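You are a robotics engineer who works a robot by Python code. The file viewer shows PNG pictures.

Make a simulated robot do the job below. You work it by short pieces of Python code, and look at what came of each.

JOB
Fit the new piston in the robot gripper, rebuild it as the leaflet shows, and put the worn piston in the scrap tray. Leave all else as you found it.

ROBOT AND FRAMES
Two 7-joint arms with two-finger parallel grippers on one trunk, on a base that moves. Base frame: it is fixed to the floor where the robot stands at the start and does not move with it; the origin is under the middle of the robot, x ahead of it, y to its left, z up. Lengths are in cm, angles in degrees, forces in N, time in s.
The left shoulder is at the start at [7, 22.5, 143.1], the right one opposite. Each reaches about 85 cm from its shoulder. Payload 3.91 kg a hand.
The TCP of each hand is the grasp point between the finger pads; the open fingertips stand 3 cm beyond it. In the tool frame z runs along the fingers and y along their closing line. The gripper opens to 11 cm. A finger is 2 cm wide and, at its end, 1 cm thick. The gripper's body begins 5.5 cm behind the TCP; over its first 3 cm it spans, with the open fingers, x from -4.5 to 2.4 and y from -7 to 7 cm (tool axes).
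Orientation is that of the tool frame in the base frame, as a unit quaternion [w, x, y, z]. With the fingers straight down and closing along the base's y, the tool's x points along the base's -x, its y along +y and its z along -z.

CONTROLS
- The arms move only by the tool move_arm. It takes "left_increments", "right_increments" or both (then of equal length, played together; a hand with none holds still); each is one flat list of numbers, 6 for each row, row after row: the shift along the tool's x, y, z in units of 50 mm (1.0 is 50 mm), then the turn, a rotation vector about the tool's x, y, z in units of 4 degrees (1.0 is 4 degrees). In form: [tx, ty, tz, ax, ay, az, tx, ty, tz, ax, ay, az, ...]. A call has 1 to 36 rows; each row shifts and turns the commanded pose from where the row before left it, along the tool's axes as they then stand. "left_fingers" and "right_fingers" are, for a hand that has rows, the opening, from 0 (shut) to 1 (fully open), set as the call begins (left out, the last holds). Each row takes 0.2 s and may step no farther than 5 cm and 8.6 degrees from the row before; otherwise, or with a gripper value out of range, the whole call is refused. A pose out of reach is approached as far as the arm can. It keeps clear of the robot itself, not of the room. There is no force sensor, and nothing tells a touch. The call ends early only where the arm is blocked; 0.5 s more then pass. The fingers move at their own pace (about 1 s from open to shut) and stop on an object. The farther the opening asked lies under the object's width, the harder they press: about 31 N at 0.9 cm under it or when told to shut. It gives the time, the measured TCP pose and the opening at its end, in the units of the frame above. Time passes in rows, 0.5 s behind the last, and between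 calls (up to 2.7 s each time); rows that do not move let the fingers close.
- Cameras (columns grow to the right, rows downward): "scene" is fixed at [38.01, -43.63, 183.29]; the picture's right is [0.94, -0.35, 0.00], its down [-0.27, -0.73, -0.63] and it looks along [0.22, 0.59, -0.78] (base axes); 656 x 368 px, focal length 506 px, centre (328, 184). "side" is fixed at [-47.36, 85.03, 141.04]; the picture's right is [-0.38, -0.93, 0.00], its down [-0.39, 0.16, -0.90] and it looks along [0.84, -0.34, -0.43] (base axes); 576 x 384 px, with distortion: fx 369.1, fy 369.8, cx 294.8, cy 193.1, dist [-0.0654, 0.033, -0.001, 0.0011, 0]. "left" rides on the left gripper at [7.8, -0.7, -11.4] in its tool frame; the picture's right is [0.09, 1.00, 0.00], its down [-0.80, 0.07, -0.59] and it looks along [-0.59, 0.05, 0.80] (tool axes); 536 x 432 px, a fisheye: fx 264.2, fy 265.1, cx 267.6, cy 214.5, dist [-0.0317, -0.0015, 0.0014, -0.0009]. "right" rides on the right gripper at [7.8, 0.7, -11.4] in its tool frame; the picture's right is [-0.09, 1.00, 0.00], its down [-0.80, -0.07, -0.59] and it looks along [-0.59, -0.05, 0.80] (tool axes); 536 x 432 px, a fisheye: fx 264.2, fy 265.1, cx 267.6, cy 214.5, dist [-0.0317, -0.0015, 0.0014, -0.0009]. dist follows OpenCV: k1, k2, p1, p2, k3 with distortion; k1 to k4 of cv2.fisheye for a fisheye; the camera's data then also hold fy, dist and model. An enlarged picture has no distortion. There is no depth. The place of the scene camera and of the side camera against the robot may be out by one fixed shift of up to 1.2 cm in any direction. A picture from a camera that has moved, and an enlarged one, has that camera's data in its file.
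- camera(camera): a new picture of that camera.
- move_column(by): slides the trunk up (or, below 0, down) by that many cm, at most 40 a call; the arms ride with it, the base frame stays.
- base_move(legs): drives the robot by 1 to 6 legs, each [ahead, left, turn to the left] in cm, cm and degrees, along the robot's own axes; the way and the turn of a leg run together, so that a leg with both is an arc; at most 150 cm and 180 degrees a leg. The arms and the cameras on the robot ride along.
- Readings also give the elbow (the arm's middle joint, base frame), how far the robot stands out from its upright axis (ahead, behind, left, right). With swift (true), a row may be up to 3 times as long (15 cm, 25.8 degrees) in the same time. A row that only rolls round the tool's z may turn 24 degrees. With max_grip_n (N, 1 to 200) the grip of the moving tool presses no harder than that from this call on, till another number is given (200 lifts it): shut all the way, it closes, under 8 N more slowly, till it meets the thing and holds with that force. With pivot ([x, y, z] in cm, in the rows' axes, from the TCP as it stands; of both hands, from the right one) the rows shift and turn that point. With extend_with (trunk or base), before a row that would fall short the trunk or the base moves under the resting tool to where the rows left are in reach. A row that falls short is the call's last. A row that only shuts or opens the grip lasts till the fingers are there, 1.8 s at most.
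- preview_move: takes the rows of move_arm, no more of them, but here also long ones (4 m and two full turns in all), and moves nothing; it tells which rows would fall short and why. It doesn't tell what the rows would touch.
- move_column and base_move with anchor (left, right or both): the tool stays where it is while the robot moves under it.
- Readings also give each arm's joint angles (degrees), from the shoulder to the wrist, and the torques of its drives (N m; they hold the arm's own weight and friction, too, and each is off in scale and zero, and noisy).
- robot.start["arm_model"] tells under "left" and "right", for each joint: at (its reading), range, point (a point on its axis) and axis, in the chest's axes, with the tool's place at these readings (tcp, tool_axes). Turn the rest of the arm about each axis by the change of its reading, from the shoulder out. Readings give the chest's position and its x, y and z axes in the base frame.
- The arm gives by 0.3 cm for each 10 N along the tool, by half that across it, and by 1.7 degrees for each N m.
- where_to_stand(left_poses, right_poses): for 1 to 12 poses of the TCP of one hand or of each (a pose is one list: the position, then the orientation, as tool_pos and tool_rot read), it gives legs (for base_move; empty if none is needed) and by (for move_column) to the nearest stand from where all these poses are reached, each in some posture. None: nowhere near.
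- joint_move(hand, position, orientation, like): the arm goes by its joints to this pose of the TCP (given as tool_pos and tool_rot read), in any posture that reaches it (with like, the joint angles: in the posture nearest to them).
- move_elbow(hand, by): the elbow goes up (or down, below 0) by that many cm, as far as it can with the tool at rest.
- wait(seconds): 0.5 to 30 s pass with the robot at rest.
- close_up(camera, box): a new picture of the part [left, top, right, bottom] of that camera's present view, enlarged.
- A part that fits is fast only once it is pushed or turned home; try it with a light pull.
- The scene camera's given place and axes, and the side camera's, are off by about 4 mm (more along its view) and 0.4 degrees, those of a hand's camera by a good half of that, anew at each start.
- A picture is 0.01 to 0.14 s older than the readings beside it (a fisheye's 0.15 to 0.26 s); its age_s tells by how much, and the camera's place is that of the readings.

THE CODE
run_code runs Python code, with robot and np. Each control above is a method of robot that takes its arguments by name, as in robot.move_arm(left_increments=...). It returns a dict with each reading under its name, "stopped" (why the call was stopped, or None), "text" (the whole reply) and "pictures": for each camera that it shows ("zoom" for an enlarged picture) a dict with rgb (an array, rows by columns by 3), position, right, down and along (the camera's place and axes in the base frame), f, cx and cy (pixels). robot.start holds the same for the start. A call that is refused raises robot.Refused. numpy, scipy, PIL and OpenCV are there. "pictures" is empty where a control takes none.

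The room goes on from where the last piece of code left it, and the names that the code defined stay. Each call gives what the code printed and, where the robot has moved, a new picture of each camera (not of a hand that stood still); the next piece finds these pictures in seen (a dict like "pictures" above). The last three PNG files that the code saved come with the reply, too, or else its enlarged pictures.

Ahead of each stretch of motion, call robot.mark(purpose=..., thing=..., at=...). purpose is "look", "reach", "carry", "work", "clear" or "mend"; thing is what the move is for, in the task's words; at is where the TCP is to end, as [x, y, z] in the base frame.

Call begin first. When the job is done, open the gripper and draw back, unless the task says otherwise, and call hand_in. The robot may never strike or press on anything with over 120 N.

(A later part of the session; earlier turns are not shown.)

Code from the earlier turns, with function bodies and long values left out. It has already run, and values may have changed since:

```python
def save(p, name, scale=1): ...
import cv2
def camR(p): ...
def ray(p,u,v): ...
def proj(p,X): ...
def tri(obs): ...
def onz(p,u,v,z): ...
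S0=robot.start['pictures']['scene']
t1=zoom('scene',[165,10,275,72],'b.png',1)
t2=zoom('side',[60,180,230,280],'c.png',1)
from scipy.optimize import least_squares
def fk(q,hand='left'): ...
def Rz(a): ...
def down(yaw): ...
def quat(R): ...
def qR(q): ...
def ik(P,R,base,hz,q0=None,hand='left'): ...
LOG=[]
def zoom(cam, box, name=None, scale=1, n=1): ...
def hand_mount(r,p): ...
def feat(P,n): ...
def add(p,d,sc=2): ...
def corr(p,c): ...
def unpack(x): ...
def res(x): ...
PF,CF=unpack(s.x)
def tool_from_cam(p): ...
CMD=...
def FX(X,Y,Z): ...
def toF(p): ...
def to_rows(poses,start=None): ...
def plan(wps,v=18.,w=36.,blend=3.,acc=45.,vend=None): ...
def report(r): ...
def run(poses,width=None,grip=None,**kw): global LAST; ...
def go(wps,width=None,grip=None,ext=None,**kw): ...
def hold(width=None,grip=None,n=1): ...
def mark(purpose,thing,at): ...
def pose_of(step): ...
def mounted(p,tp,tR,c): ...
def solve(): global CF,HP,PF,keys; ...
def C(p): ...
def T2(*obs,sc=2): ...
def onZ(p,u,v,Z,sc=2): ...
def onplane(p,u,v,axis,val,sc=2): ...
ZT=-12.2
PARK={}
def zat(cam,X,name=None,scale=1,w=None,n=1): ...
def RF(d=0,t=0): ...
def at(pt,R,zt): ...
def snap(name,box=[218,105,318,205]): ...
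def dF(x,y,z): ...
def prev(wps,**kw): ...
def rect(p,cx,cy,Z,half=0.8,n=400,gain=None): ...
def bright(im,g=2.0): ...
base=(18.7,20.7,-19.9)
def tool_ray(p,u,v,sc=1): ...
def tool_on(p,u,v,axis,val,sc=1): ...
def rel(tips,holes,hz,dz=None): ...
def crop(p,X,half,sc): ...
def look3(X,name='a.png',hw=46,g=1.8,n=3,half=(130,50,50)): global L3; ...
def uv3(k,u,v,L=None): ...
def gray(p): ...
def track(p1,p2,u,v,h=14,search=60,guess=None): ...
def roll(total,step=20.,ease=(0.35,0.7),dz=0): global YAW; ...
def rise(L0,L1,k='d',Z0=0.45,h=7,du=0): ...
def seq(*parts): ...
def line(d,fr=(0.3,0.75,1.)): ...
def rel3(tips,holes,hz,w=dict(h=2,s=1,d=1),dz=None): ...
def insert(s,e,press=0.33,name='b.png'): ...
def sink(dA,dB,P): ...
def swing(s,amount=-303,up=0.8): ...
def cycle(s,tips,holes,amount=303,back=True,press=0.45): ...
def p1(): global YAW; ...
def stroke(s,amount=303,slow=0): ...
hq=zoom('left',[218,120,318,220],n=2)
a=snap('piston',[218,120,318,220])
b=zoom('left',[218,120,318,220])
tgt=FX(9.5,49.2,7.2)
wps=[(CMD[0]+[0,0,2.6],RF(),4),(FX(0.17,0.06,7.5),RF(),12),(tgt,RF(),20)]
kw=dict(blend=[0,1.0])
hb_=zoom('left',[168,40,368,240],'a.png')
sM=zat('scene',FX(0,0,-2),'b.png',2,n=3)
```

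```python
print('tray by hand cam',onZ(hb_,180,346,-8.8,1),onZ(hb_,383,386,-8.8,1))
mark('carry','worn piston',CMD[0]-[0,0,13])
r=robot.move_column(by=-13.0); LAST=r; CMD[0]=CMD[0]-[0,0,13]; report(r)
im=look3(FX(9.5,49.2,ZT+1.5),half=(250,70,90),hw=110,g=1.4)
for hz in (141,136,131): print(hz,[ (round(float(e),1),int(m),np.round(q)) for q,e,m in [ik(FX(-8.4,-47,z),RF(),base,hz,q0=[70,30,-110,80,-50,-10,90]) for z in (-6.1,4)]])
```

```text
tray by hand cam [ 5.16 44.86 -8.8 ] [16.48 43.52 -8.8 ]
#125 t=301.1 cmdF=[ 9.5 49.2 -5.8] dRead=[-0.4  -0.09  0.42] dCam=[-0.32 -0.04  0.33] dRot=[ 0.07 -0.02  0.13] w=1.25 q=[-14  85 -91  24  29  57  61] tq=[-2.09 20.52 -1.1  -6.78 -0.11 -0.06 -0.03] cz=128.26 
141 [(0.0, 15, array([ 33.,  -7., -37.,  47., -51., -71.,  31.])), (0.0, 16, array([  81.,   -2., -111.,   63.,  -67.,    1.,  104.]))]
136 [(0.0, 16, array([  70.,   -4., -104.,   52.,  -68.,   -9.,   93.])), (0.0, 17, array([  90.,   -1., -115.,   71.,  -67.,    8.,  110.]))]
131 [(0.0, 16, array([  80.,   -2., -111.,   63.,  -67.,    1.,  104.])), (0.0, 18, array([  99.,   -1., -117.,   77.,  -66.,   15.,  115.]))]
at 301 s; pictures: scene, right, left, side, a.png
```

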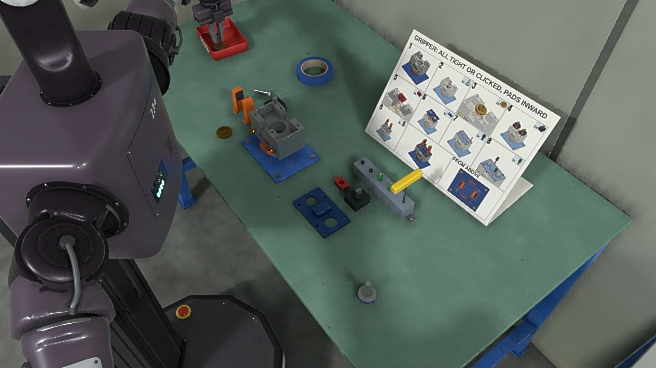

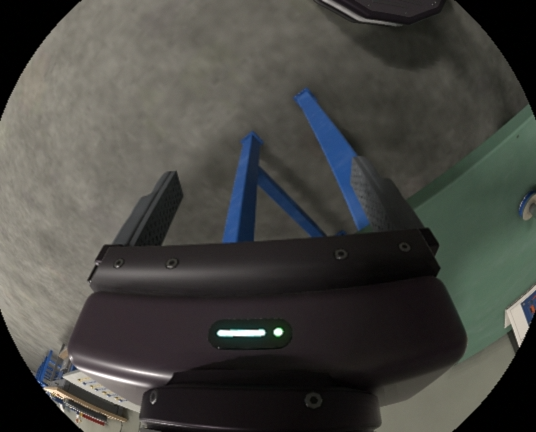

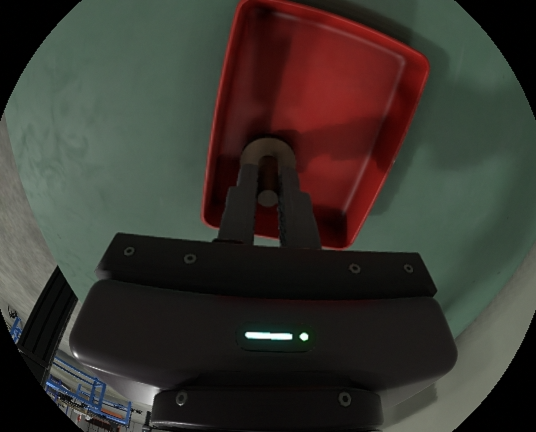

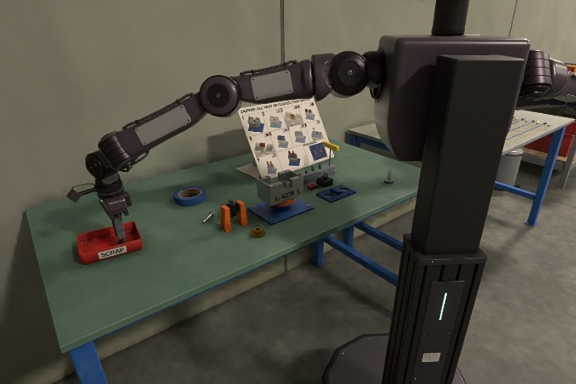

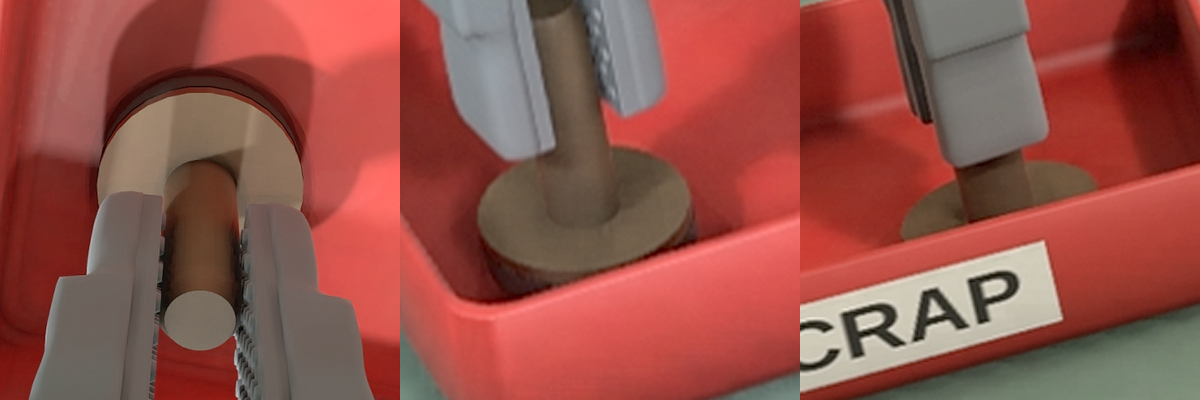

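```python
mark('clear','worn piston',CMD[0]+[0,0,12])
hold(width=3.3)
r=robot.move_column(by=12.0); LAST=r; CMD[0]=CMD[0]+[0,0,12]; report(r)
zt_=zat('side',FX(11,51,ZT+2),'b.png')
tgt=FX(-8.25,-46.9,-2.2)
wps=[(FX(5,10,6.8),RF(),24),(FX(0,-25,6.8),RF(),24),(tgt+[0,0,4.0],RF(),20),(tgt,RF(),8)]
kw=dict(blend=[10,10,2])
ps=plan(wps,**kw); print(len(ps))
assert prev(wps,**kw)
mark('reach','new piston',tgt)
run(ps+[(tgt,RF())]*2)
im=look3(FX(-8.42,-47,-8),half=(250,90,90),hw=110,g=1.4)
```

```text
#126 t=302.1 cmdF=[ 9.5 49.2 -5.8] dRead=[-0.43 -0.01  0.18] dCam=[-0.29 -0.14  0.23] dRot=[ 0.11  0.07 -0.03] w=3.24 q=[-14  84 -91  24  28  57  61] tq=[-2.86 20.92 -0.74 -6.8  -0.09 -0.07 -0.09] cz=128.26 
#127 t=304.1 cmdF=[ 9.5 49.2  6.2] dRead=[-0.35 -0.09  0.25] dCam=[-0.17 -0.21  0.08] dRot=[0.17 0.02 0.08] w=3.24 q=[-14  85 -91  25  28  57  61] tq=[-2.66 21.7  -0.77 -6.65  0.14 -0.2   0.05] cz=139.98 
27
every row is in reach
#128 t=311.0 cmdF=[ -8.25 -46.9   -2.2 ] dRead=[-0.13 -0.03  0.27] dCam=[0.05 0.06 0.15] dRot=[0.06 0.02 0.28] w=3.24 q=[  71   -2 -105   55  -68   -8   95] tq=[16.49 -1.57  5.69  1.52 -0.02 -0.05 -0.07] cz=140.07
at 311 s; pictures: scene, right, left, side, b.png, a.png
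```

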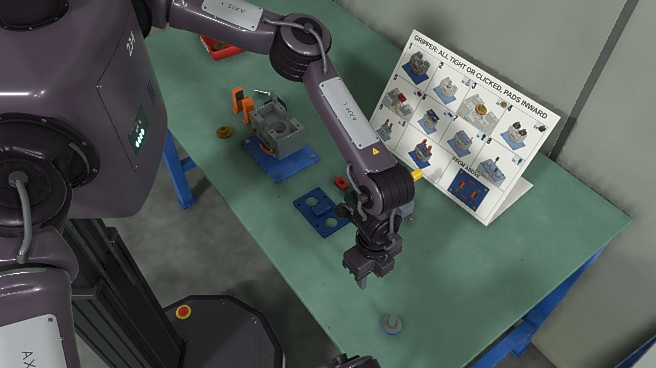

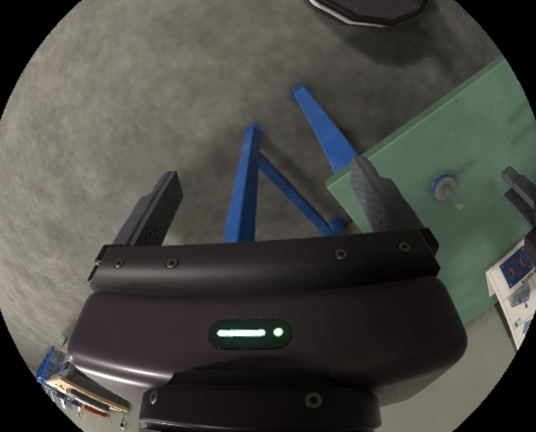

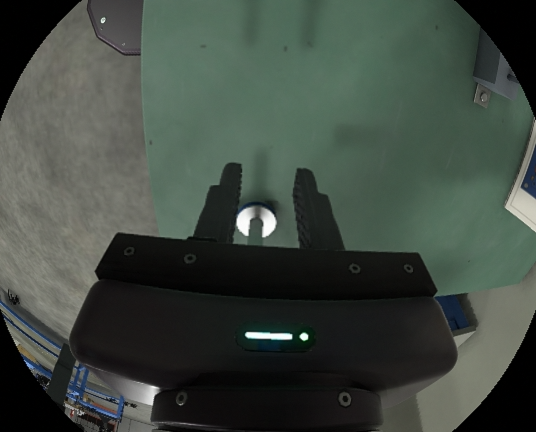

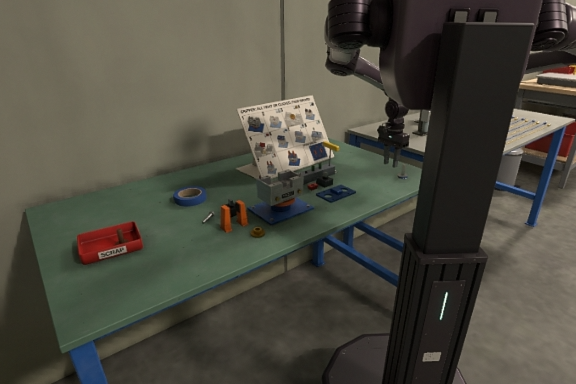

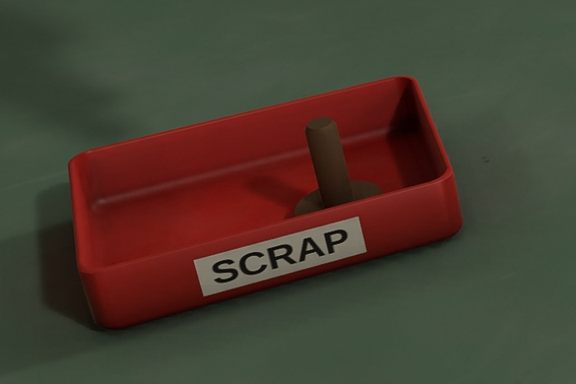

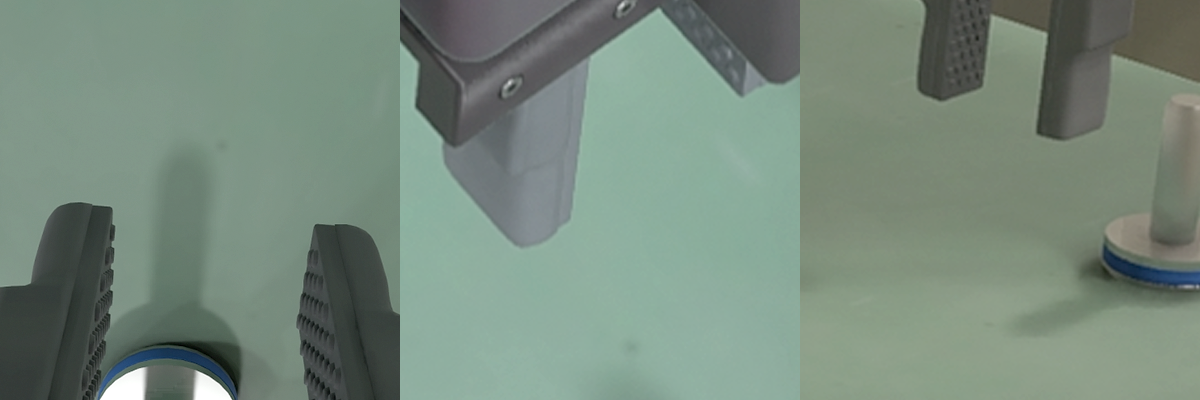

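```python
g=toF(onz(corr(S0,CF['scene']),391,325,PF['fz']-11.2)); print(g)
im=look3(FX(g[0],g[1],-9.5),half=(250,90,90),hw=90,g=1.3)
for L in LOG[-3:]: print(L['r']['text'][:0], L['r']['stopped'])
print(LAST['text'])
```

```text
[ -9.11 -55.5  -11.2 ]
 None
 None
 None
t: 311.0
left_tool_pos: [62.88, 0.67, 92.14]
left_tool_rot: [0.0, 0.596, 0.803, 0.0]
left_grip_width: 3.24
left_joint angles: [70.7, -2.3, -104.7, 55.4, -67.6, -8.4, 95.4]
left_joint torques: [16.49, -1.57, 5.69, 1.52, -0.02, -0.05, -0.07]
left_elbow: [57.7, 27.3, 129.7]
right_tool_pos: [46.2, -28.0, 99.42]
right_tool_rot: [-0.001, 0.172, 0.985, 0.0]
right_grip_width: 11.01
right_joint angles: [60.1, 68.1, -78.9, 97.4, -74.4, -13.0, 116.5]
right_joint torques: [11.86, 5.7, 7.57, 0.76, -0.03, 0.07, 0.02]
right_elbow: [18.67, -32.17, 133.92]
left joints allow a turn about the tool's z of: [300.0, -140.0]
trunk travel left (down, up): [-89.8, 4.2]
robot x, y, heading: [18.41, 20.65, -19.7]
stands out: [55.4, 26.5, 27.9, 56.7]
chest position: [18.77, 20.31, 140.07]
chest axes: [[0.9403, -0.3404, -0.0042], [0.3404, 0.9403, 0.0019], [0.0033, -0.0033, 1.0]]
at 311 s; pictures: a.png
```

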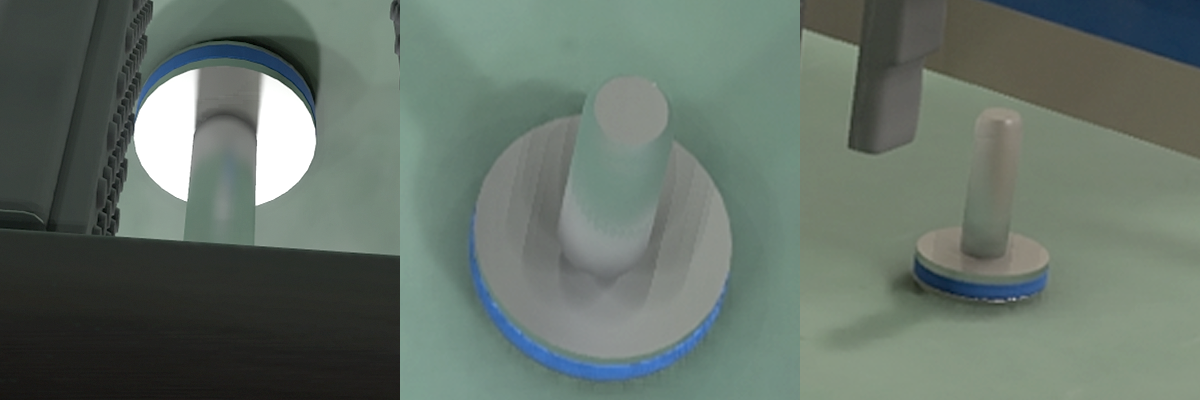

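```python
top=T2((L3['s'],*uv3('s',631,110)),(L3['d'],*uv3('d',1000,115)),sc=1); disc=T2((L3['s'],*uv3('s',603,236)),(L3['d'],*uv3('d',982,252)),sc=1)
print(top,disc,onZ(L3['h'],*uv3('h',225,137),-11.25,1))
PX,PY=(top[0][:2]+disc[0][:2])/2
tgt=FX(PX+0.05,PY,-2.9)
wps=[(FX(PX+0.05,PY,-1.9),RF(),12),(tgt,RF(),6)]
ok=prev(wps+[(FX(PX,PY,-6.1),RF())],blend=.5)
for hz in (140,136,133,131): print(hz,[ (round(float(e),1),int(m),np.round(q)) for q,e,m in [ik(FX(PX,PY,z),RF(),base,hz,q0=LAST['left_joint angles']) for z in (-6.1,0)]])
```

```text
(array([ -8.76, -55.44,  -6.81]), [0.01, 0.01]) (array([ -8.77, -55.46, -11.34]), [0.02, 0.02]) [ -8.68 -55.17 -11.25]
left hand would fall short: row 4, 5, 8 (row 4: the arm can't take that pose from this posture; short by 2.3 cm and 0.0 degrees; the last pose is in reach with the trunk moved by -20.0 cm; with extend_with the robot looks for a place from which the rows are in reach)
140 [(0.6, 0, array([ 45., -23., -31.,  20., -19., -67.,   1.])), (0.0, 2, array([ 45., -20., -29.,  32., -37., -78.,  18.]))]
136 [(0.0, 1, array([ 44., -21., -30.,  29., -28., -75.,   9.])), (0.0, 2, array([ 46., -21., -25.,  37., -50., -84.,  28.]))]
133 [(0.0, 2, array([ 45., -20., -29.,  33., -41., -79.,  21.])), (0.3, 0, array([  84.,  -23., -121.,   34.,  -68.,   20.,   99.]))]
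131 [(0.0, 2, array([ 46., -20., -27.,  35., -47., -82.,  26.])), (0.0, 0, array([  87.,  -23., -120.,   35.,  -70.,   22.,   99.]))]
at 311 s; pictures: scene, side
```

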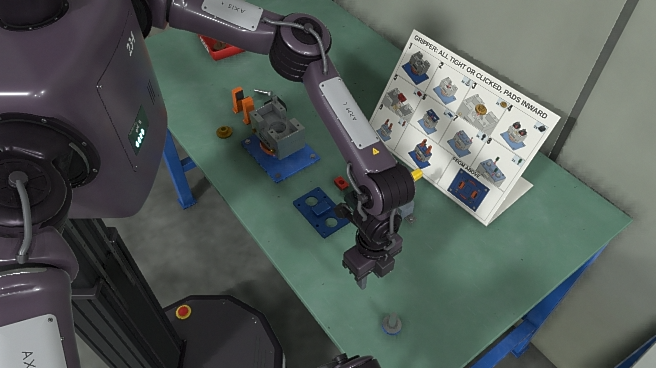

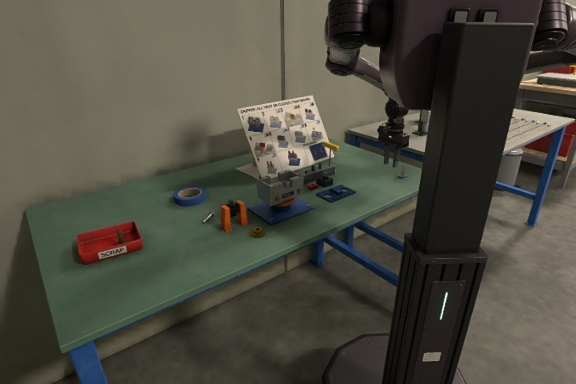

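```python
RP=RF(0,18)
tgt=at(FX(PX+0.03,PY-0.05,-8.2),RP,2.0)
wps=[(tgt+[0,0,3.6],RP,12),(tgt,RP,6)]
assert prev(wps,blend=1.2)
mark('reach','new piston',tgt)
run(plan([(tgt+[0,0,3.2],RP,12)])+[(tgt+[0,0,3.2],RP)])
im=look3(FX(PX,PY,-8.5),half=(250,90,90),hw=90,g=1.3)
```

```text
every row is in reach
#129 t=312.5 cmdF=[ -8.74 -54.88  -3.1 ] dRead=[-0.21 -0.17  0.18] dCam=[-0.01 -0.15  0.24] dRot=[ 0.48 -0.16  0.16] w=3.24 q=[  67   -4 -103   52  -48  -11   89] tq=[16.13 -1.37  5.7   2.4   0.73 -0.15 -0.01] cz=140.07
at 313 s; pictures: scene, left, side, a.png
```

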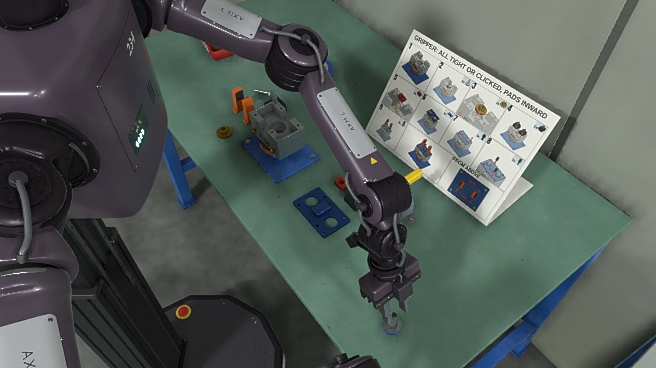

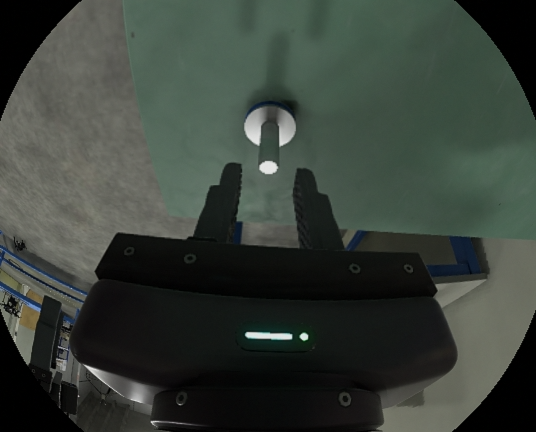

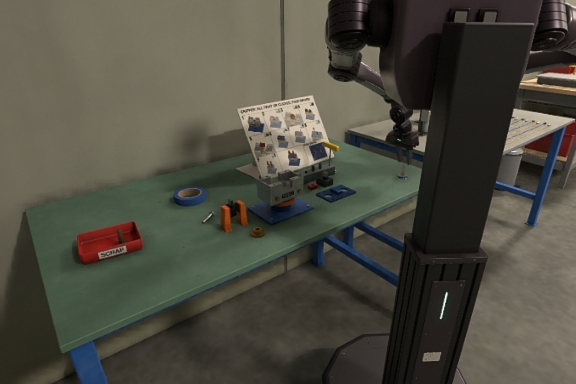

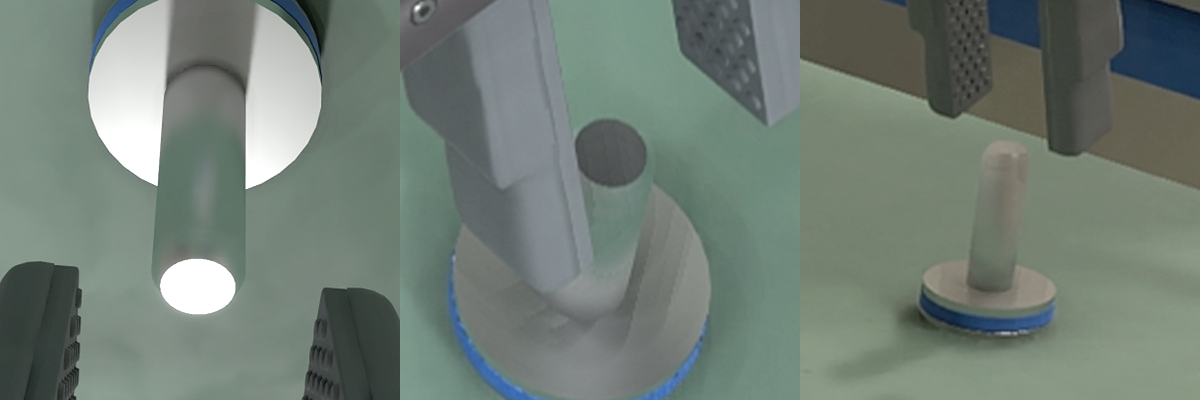

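```python
e=onZ(L3['h'],*uv3('h',198,286),-6.8-0.2,1)-np.array([PX,PY,0]); print(e)
tgt=tgt+dF(e[0],0,0)
mark('reach','new piston',tgt)
go([(tgt,RP)],v=6)
hold(width=0)
GP=toF(CMD[0])-np.array([PX+e[0],PY,-12.3]); print('TCP from piston foot',GP)
a=zoom('left',[208,80,328,220])
tgt=FX(0.15+GP[0],0.05+GP[1],-2.7+GP[2])
wps=[(CMD[0]+[0,0,2],RP,8),(FX(-7,-48,8.0),RP),(tgt+[0,0,4.6],RP),(tgt+[0,0,1.5],RP,8),(tgt,RP,4)]
kw=dict(blend=[0,5,1.6,0])
assert prev(wps,**kw)
mark('carry','new piston',tgt)
run(plan(wps,**kw)+[(tgt,RP)]*2)
hp=zoom('left',[208,80,328,220],n=3)
save(bright(hp['rgb'],1.3),'a.png',2)
sp=zat('scene',FX(0,0,-2),'b.png',2,n=3)
dp=zat('side',FX(0,0,-2),'c.png',2,n=3)
```

```text
[ 0.05 -0.37 -7.  ]
#130 t=313.6 cmdF=[ -8.69 -54.88  -6.3 ] dRead=[-0.15 -0.12  0.08] dCam=[-0.16 -0.06  0.08] dRot=[0.16 0.15 0.21] w=3.24 q=[  63   -6 -105   44  -45   -9   85] tq=[16.24 -2.43  5.27  2.44  0.69 -0.19  0.03] cz=140.07 
#131 t=314.4 cmdF=[ -8.69 -54.88  -6.3 ] dRead=[-0.24  0.03  0.09] dCam=[-0.07  0.03  0.08] dRot=[0.24 0.17 0.19] w=1.25 q=[  63   -6 -105   44  -45   -9   85] tq=[15.89 -2.66  5.01  1.95  0.64 -0.04  0.  ] cz=140.07 
TCP from piston foot [0.03 0.57 6.  ]
every row is in reach
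#132 t=320.5 cmdF=[0.18 0.62 3.3 ] dRead=[-0.2  -0.05  0.14] dCam=[-0.01 -0.18  0.06] dRot=[0.16 0.19 0.12] w=1.25 q=[  68  104 -113  119  -35   -2   43] tq=[0.8  5.04 5.19 2.68 0.46 0.14 0.04] cz=140.4
at 321 s; pictures: scene, left, side, a.png, b.png, c.png
```

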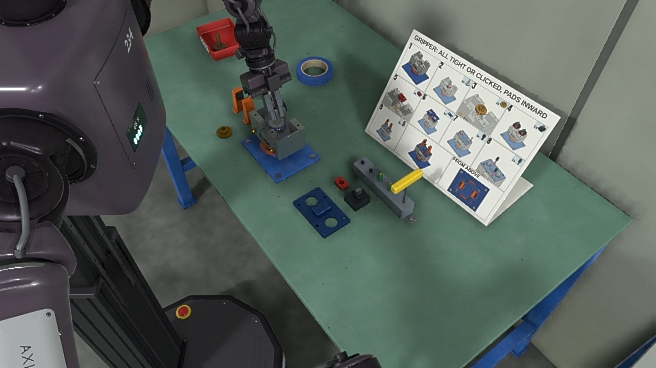

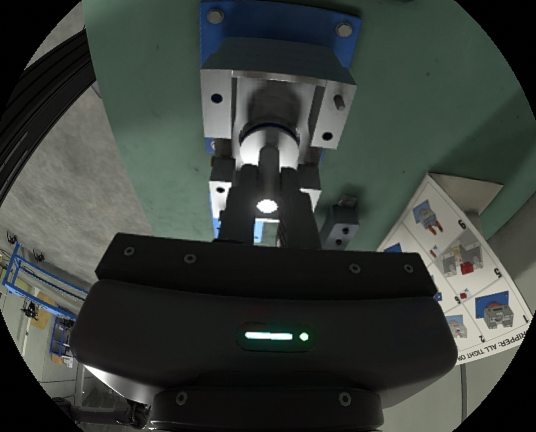

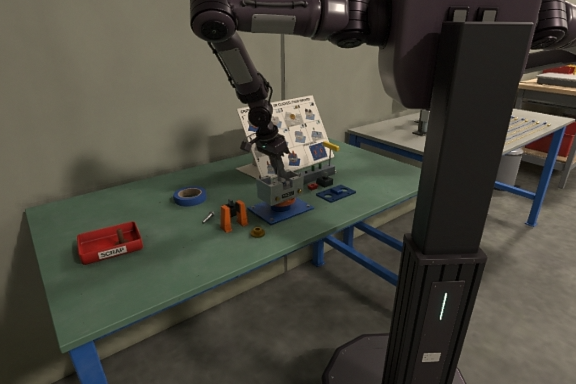

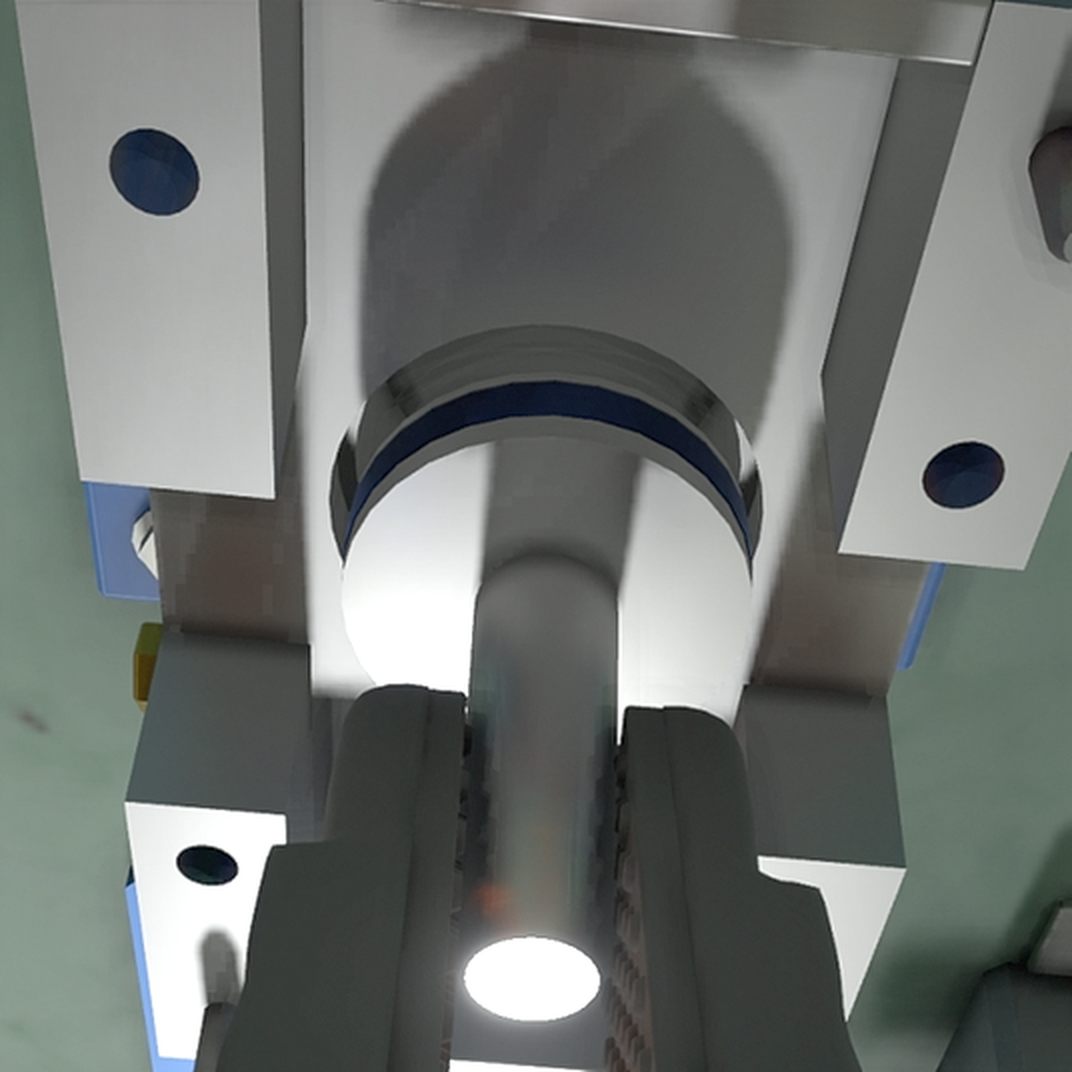

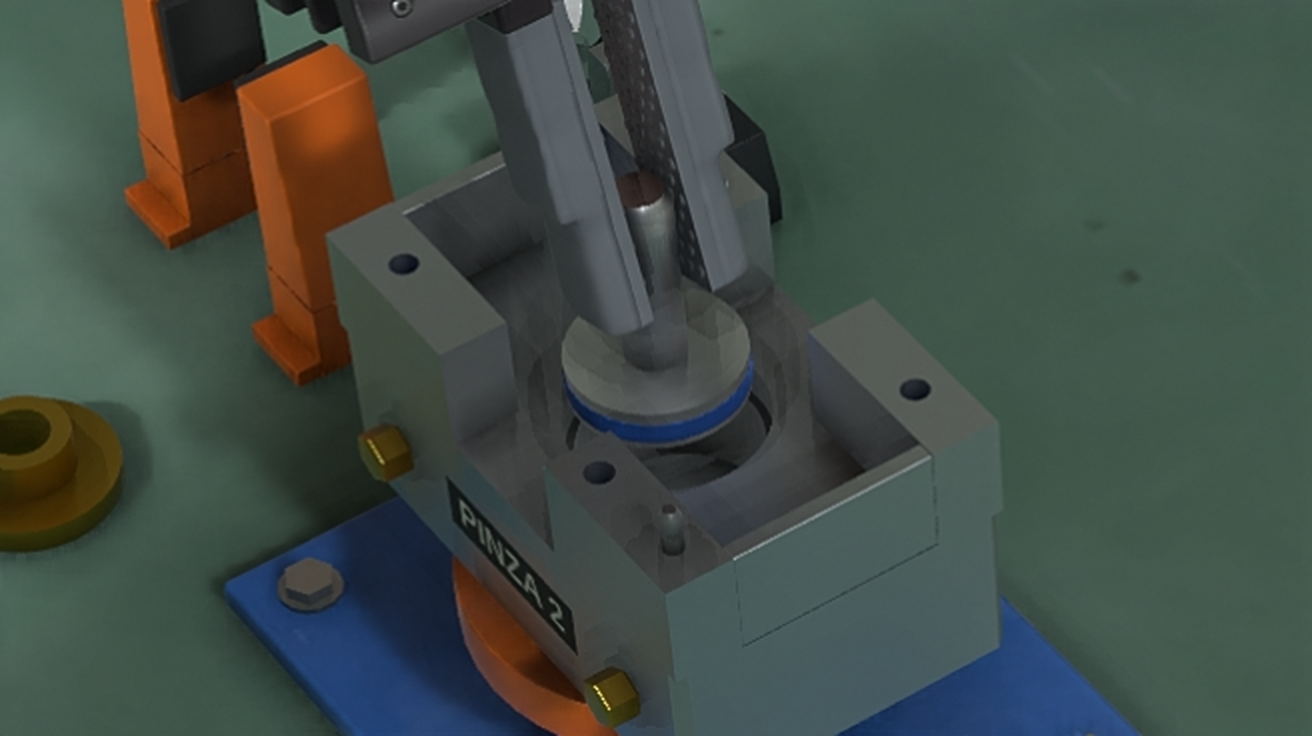

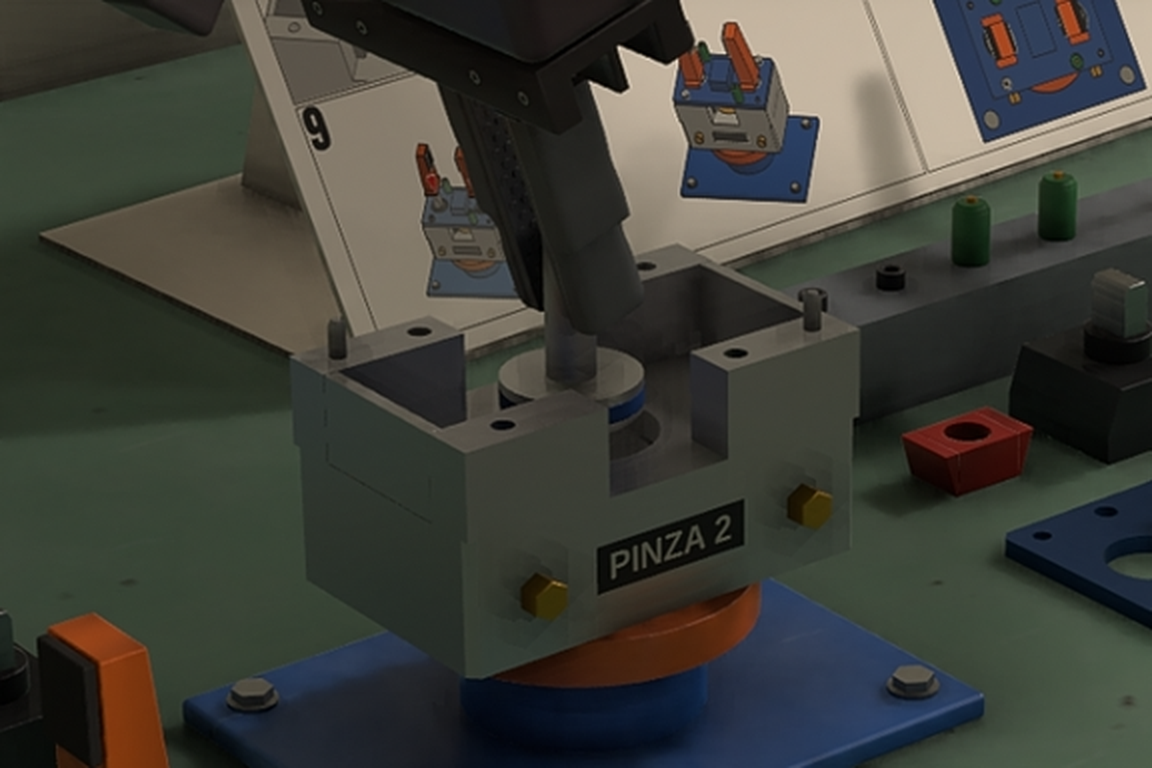

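```python
def circ(p,pts,Z,sc=2):
    Q=np.array([onZ(p,u,v,Z,sc)[:2] for u,v in pts]); s=np.linalg.lstsq(np.c_[2*Q,np.ones(len(Q))],(Q**2).sum(1),rcond=None)[0]
    r=np.sqrt(s[2]+s[0]**2+s[1]**2); return s[:2],round(float(r),3),round(float(np.abs(np.linalg.norm(Q-s[:2],axis=1)-r).max()),3)
dc=T2((sp,655.5,348),(dp,571,374)); print('disc',dc)
Zd=dc[0][2]
print('hand: bore',circ(hp,[(331,490),(365,400),(450,341),(545,324),(650,350),(730,412),(762,500)],-3.3))
print('hand: disc',circ(hp,[(341,592),(370,510),(450,452),(545,435),(640,456),(720,512),(752,595),(375,684)],Zd))
print('scene: bore',circ(sM,[(563,420),(580,373),(660,341),(740,361),(772,412),(742,468),(680,489)],-3.3))
print('scene: disc',circ(sp,[(561,352),(590,398),(655,416),(725,391),(750,346),(722,298)],Zd))
print('rod top',onZ(sp,641,188,Zd+4.5),onZ(hp,532,978,Zd+4.5))
```

```text
disc (array([ 0.01,  0.23, -1.53]), [0.03, 0.03])
hand: bore (array([ 0.15, -0.18]), 2.232, 0.017)
hand: disc (array([0.17, 0.12]), 1.988, 0.011)
scene: bore (array([-0.01,  0.02]), 2.264, 0.064)
scene: disc (array([0.05, 0.24]), 1.998, 0.03)
rod top [0.13 0.25 2.97] [0.18 0.16 2.97]
at 321 s; pictures: none, as the robot has not moved
```

```python
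d=dF(-0.03,-0.26,0)
mark('carry','new piston',CMD[0]+d-[0,0,3.8])
run([(CMD[0]+d*0.7-[0,0,0.15],RP),(CMD[0]+d-[0,0,0.5],RP),(CMD[0]+d-[0,0,0.95],RP)]+[(CMD[0]+d-[0,0,1.3],RP)]*3)
hp=zoom('left',[218,100,318,200],n=3)
save(bright(hp['rgb'],1.3),'a.png',1.5)
sp=zat('scene',FX(0,0,-2),n=3); save(bright(crop(sp,FX(0,0,-3.3),75,5),1.5),'b.png')
```

```text
#133 t=321.8 cmdF=[0.15 0.36 2.  ] dRead=[-0.22 -0.1   0.13] dCam=[-0.17 -0.05  0.07] dRot=[0.07 0.2  0.06] w=1.25 q=[  67  102 -114  118  -33   -2   43] tq=[ 1.44  6.09  4.95  3.24  0.54  0.11 -0.04] cz=140.4
at 322 s; pictures: scene, left, side, a.png, b.png
```

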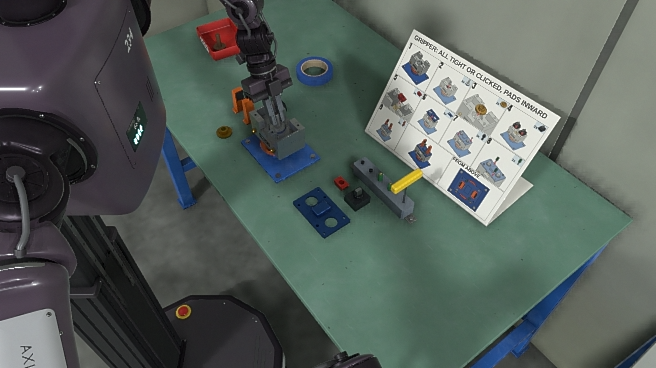

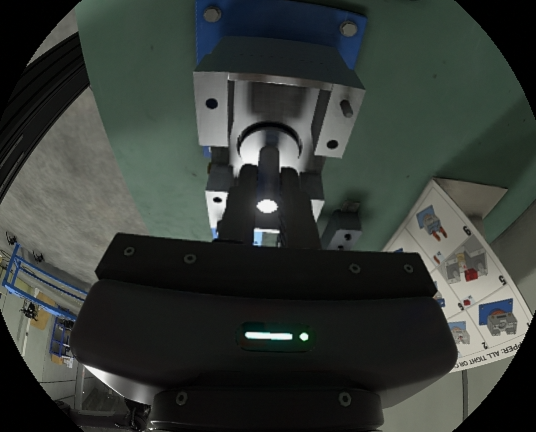

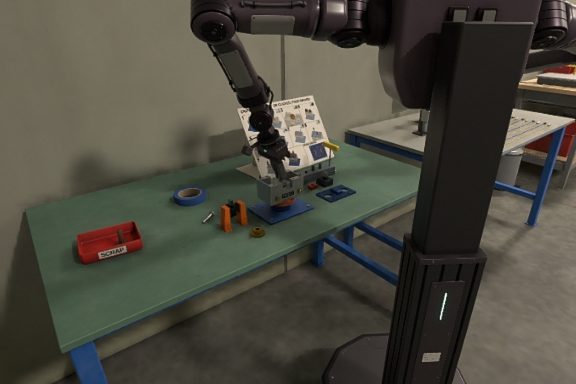

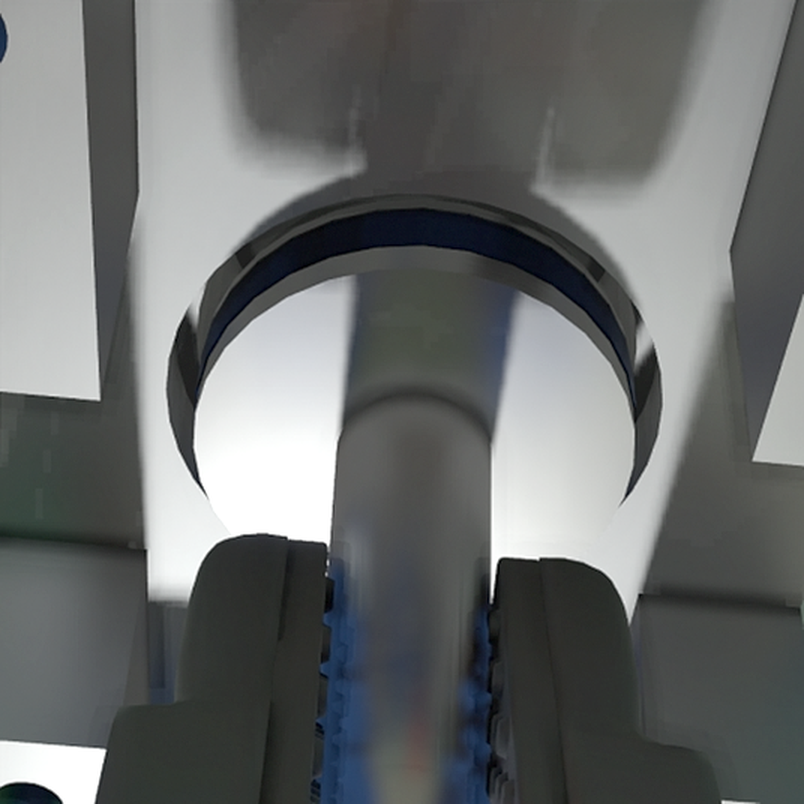

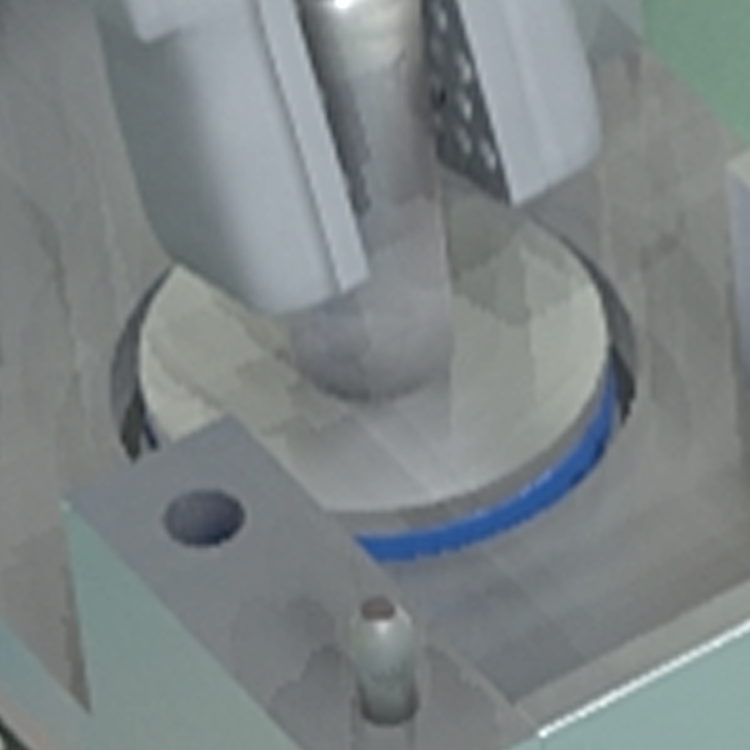

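```python
def dev():
    L=LOG[-1]; B=Rz(PF['yaw']).T; return B@((np.array(L['r']['left_tool_pos'])+L['pc'])/2-L['cmd'][0])
mark('work','new piston',CMD[0]-[0,0,2.9])
run(line([0,0,-0.8],(0.2,0.5,0.8,1,1)))
assert dev()[2]<0.36
run(line([0,0,-2.1],(0.15,0.35,0.55,0.72,0.85,0.94,1,1,1)))
hp=zoom('left',[218,120,318,220],n=2)
save(bright(hp['rgb'],1.3),'a.png',1)
sp=zat('scene',FX(0,0,-2),n=3); save(bright(crop(sp,FX(0,0,-2),75,4),1.5),'b.png')
```

```text
#134 t=322.9 cmdF=[0.15 0.36 1.2 ] dRead=[-0.3  -0.08  0.5 ] dCam=[-0.13 -0.09  0.45] dRot=[0.   0.07 0.2 ] w=1.25 q=[  67  101 -115  117  -32   -2   43] tq=[0.53 3.65 4.01 3.25 0.19 0.21 0.02] cz=140.35 
Traceback (most recent call last):
  File "code102", line 6, in <module>
    assert dev()[2]<0.36
           ^^^^^^^^^^^^^
AssertionError
at 323 s; pictures: scene, left, side
```

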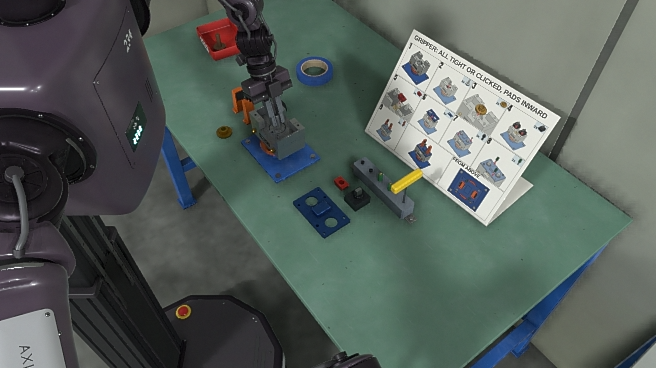

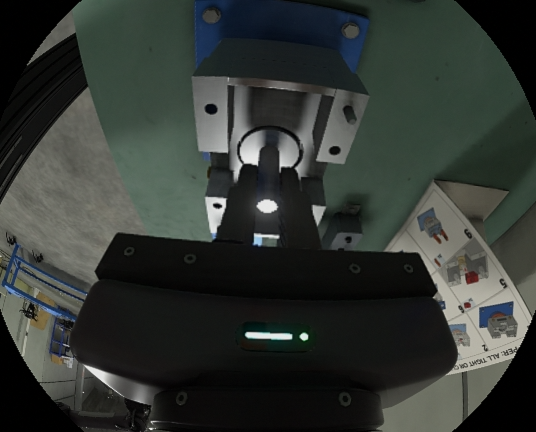

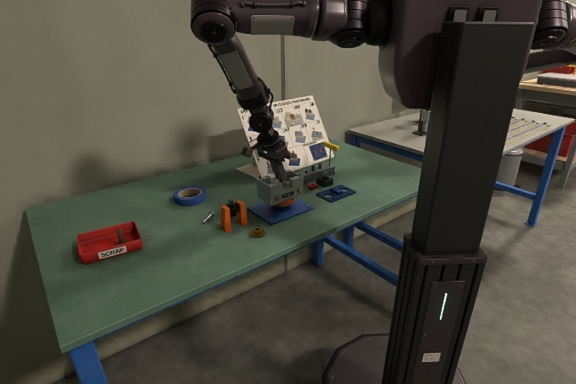

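```python
hp2=zoom('left',[218,100,318,200],n=3)
save(bright(hp2['rgb'],1.3),'a.png',1.5)
sp2=zat('scene',FX(0,0,-2),n=3); save(bright(crop(sp2,FX(0,0,-3.3),75,5),1.5),'b.png')
```

```text
at 323 s; pictures: a.png, b.png
```

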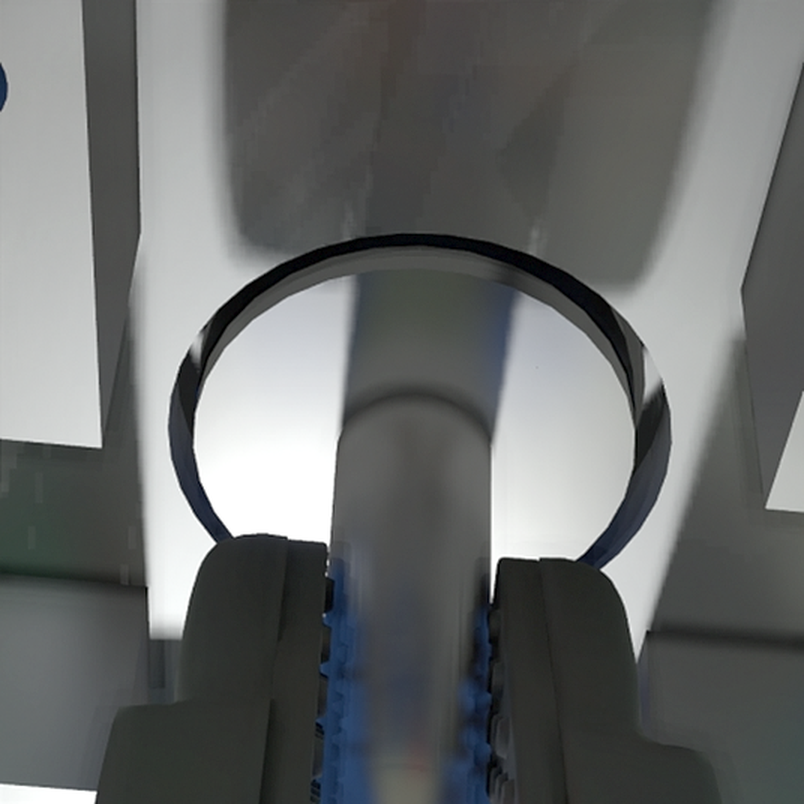

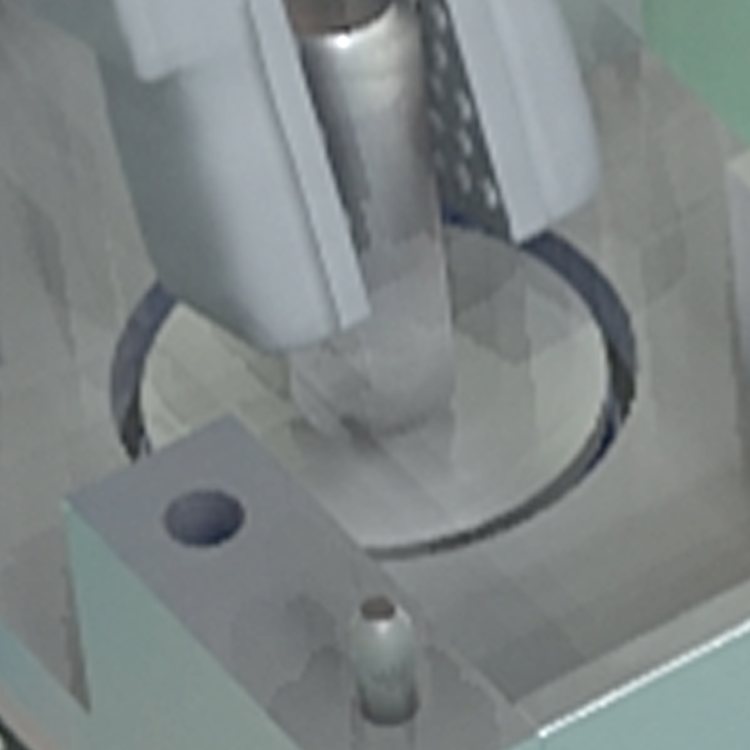

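```python
from scipy.ndimage import map_coordinates
def edge_circle(p,c,r,Z,a0=0,a1=360,span=0.12,sign=0,n=60,ch=None):
    """fit a circle on plane Z to the strongest radial edge near (c,r)"""
    g=p['rgb'].astype(float); g=g.mean(2) if ch is None else g@np.array(ch); g=cv2.GaussianBlur(g,(0,0),0.7); cam=C(p); Q=[]
    rr=np.linspace(r-span,r+span,61)
    for a in np.radians(np.linspace(a0,a1,n)):
        P=np.array([FX(c[0]+q*np.cos(a),c[1]+q*np.sin(a),Z) for q in rr]); uv=proj(cam,P)-.5
        v=map_coordinates(g,[uv[:,1],uv[:,0]],order=1); d=np.gradient(v); d=np.abs(d) if sign==0 else d*sign; k=d.argmax()
        if 0<k<60: Q.append([c[0]+rr[k]*np.cos(a),c[1]+rr[k]*np.sin(a)])
    Q=np.array(Q); f=lambda x:np.r_[np.linalg.norm(Q-x[:2],axis=1)-x[2]]
    s=least_squares(f,[c[0],c[1],r],loss='cauchy',f_scale=0.015); return s.x,round(float(np.median(np.abs(s.fun))),3),len(Q)
for Zd in (-3.2,-3.3):
    b=circ(hp2,[(169,430),(215,314),(300,256),(410,233),(540,262),(635,333),(671,430),(640,525),(215,541)],-3.3,1.5)
    dd=circ(hp2,[(193,445),(225,350),(310,290),(415,268),(520,294),(605,360),(636,450),(228,538),(582,556)],Zd,1.5)
    S=lambda u,v:tuple(proj(C(sp2),FX(0,0,-3.3))[0]+(np.array([u,v])-375)/5)
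    b2=circ(sp2,[S(112,385),S(150,290),S(560,242),S(637,370),S(560,505),S(400,560)],-3.3,1); d2=circ(sp2,[S(142,385),S(178,300),S(540,262),S(609,372),S(540,495),S(400,548)],Zd,1)
    print(Zd,b,dd,dd[0]-b[0],b2,d2,d2[0]-b2[0])
```

```text
-3.2 (array([0.17, 0.21]), 2.188, 0.014) (array([0.12, 0.2 ]), 1.933, 0.024) [-0.05 -0.01] (array([-0.01, -0.02]), 2.239, 0.032) (array([-0.1 , -0.17]), 1.996, 0.022) [-0.09 -0.15]
-3.3 (array([0.17, 0.21]), 2.188, 0.014) (array([0.13, 0.11]), 1.948, 0.024) [-0.04 -0.1 ] (array([-0.01, -0.02]), 2.239, 0.032) (array([-0.05, -0.08]), 1.998, 0.022) [-0.04 -0.06]
at 323 s; pictures: none, as the robot has not moved
```

```python
d=dF(0.06,0.12,0)
mark('work','new piston',CMD[0]+d-[0,0,0.25])
run([(CMD[0]+d*0.5,RP),(CMD[0]+d,RP),(CMD[0]+d-[0,0,0.1],RP)]+[(CMD[0]+d-[0,0,0.25],RP)]*3)
hp2=zoom('left',[218,100,318,200],n=3)
save(bright(hp2['rgb'],1.3),'a.png',1)
sp2=zat('scene',FX(0,0,-2),n=3); save(bright(crop(sp2,FX(0,0,-3.3),75,4),1.5),'b.png')
```

```text
#135 t=324.2 cmdF=[0.21 0.48 0.95] dRead=[-0.26 -0.12  0.73] dCam=[-0.23 -0.19  0.72] dRot=[-0.41  0.24  0.14] w=1.25 q=[  66  101 -115  116  -31   -1   43] tq=[-0.39  4.2   2.57  0.62  0.   -0.63 -0.13] cz=140.32
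at 324 s; pictures: scene, side, a.png, b.png
```

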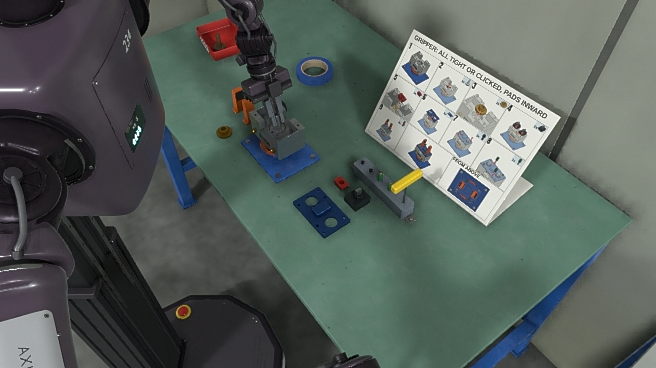

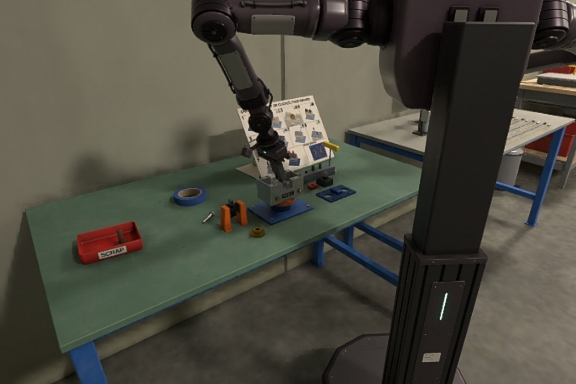

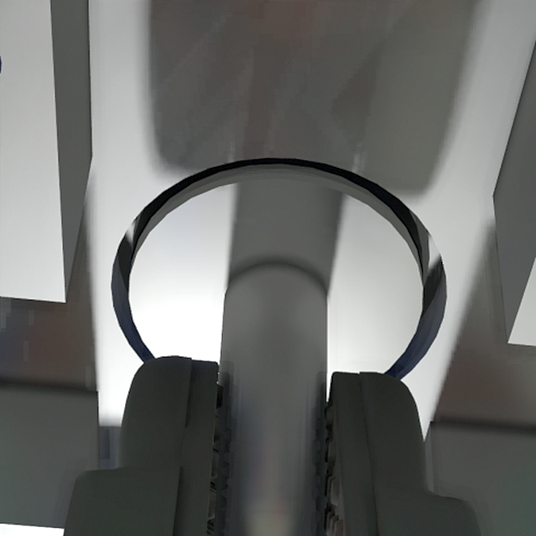

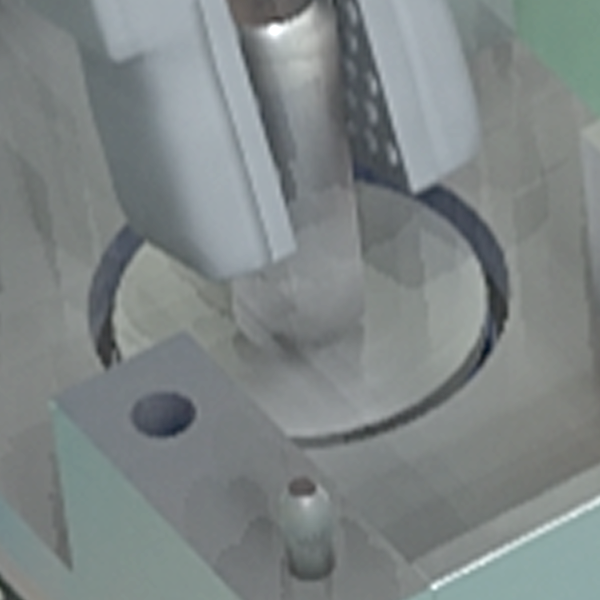

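```python
tgt=FX(0.2,0.45,1.8)
mark('mend','new piston',tgt)
run(line(tgt-CMD[0],(0.3,0.7,1,1,1)))
def pist_off(Zg):
    global hp2,sp2
    hp2=zoom('left',[218,100,318,200],n=3); sp2=zat('scene',FX(0,0,-2),n=4)
    save(bright(hp2['rgb'],1.3),'a.png',1.5); save(bright(crop(sp2,FX(0,0,-3.3),75,5),1.5),'b.png')
pist_off(-3.1)
```

```text
#136 t=325.3 cmdF=[0.2  0.45 1.8 ] dRead=[-0.21 -0.05  0.16] dCam=[-0.21 -0.12  0.25] dRot=[0.12 0.13 0.05] w=1.25 q=[  66  102 -114  117  -32   -2   43] tq=[2.35 5.36 4.61 2.35 0.51 0.09 0.  ] cz=140.37
at 325 s; pictures: scene, left, side, a.png, b.png
```

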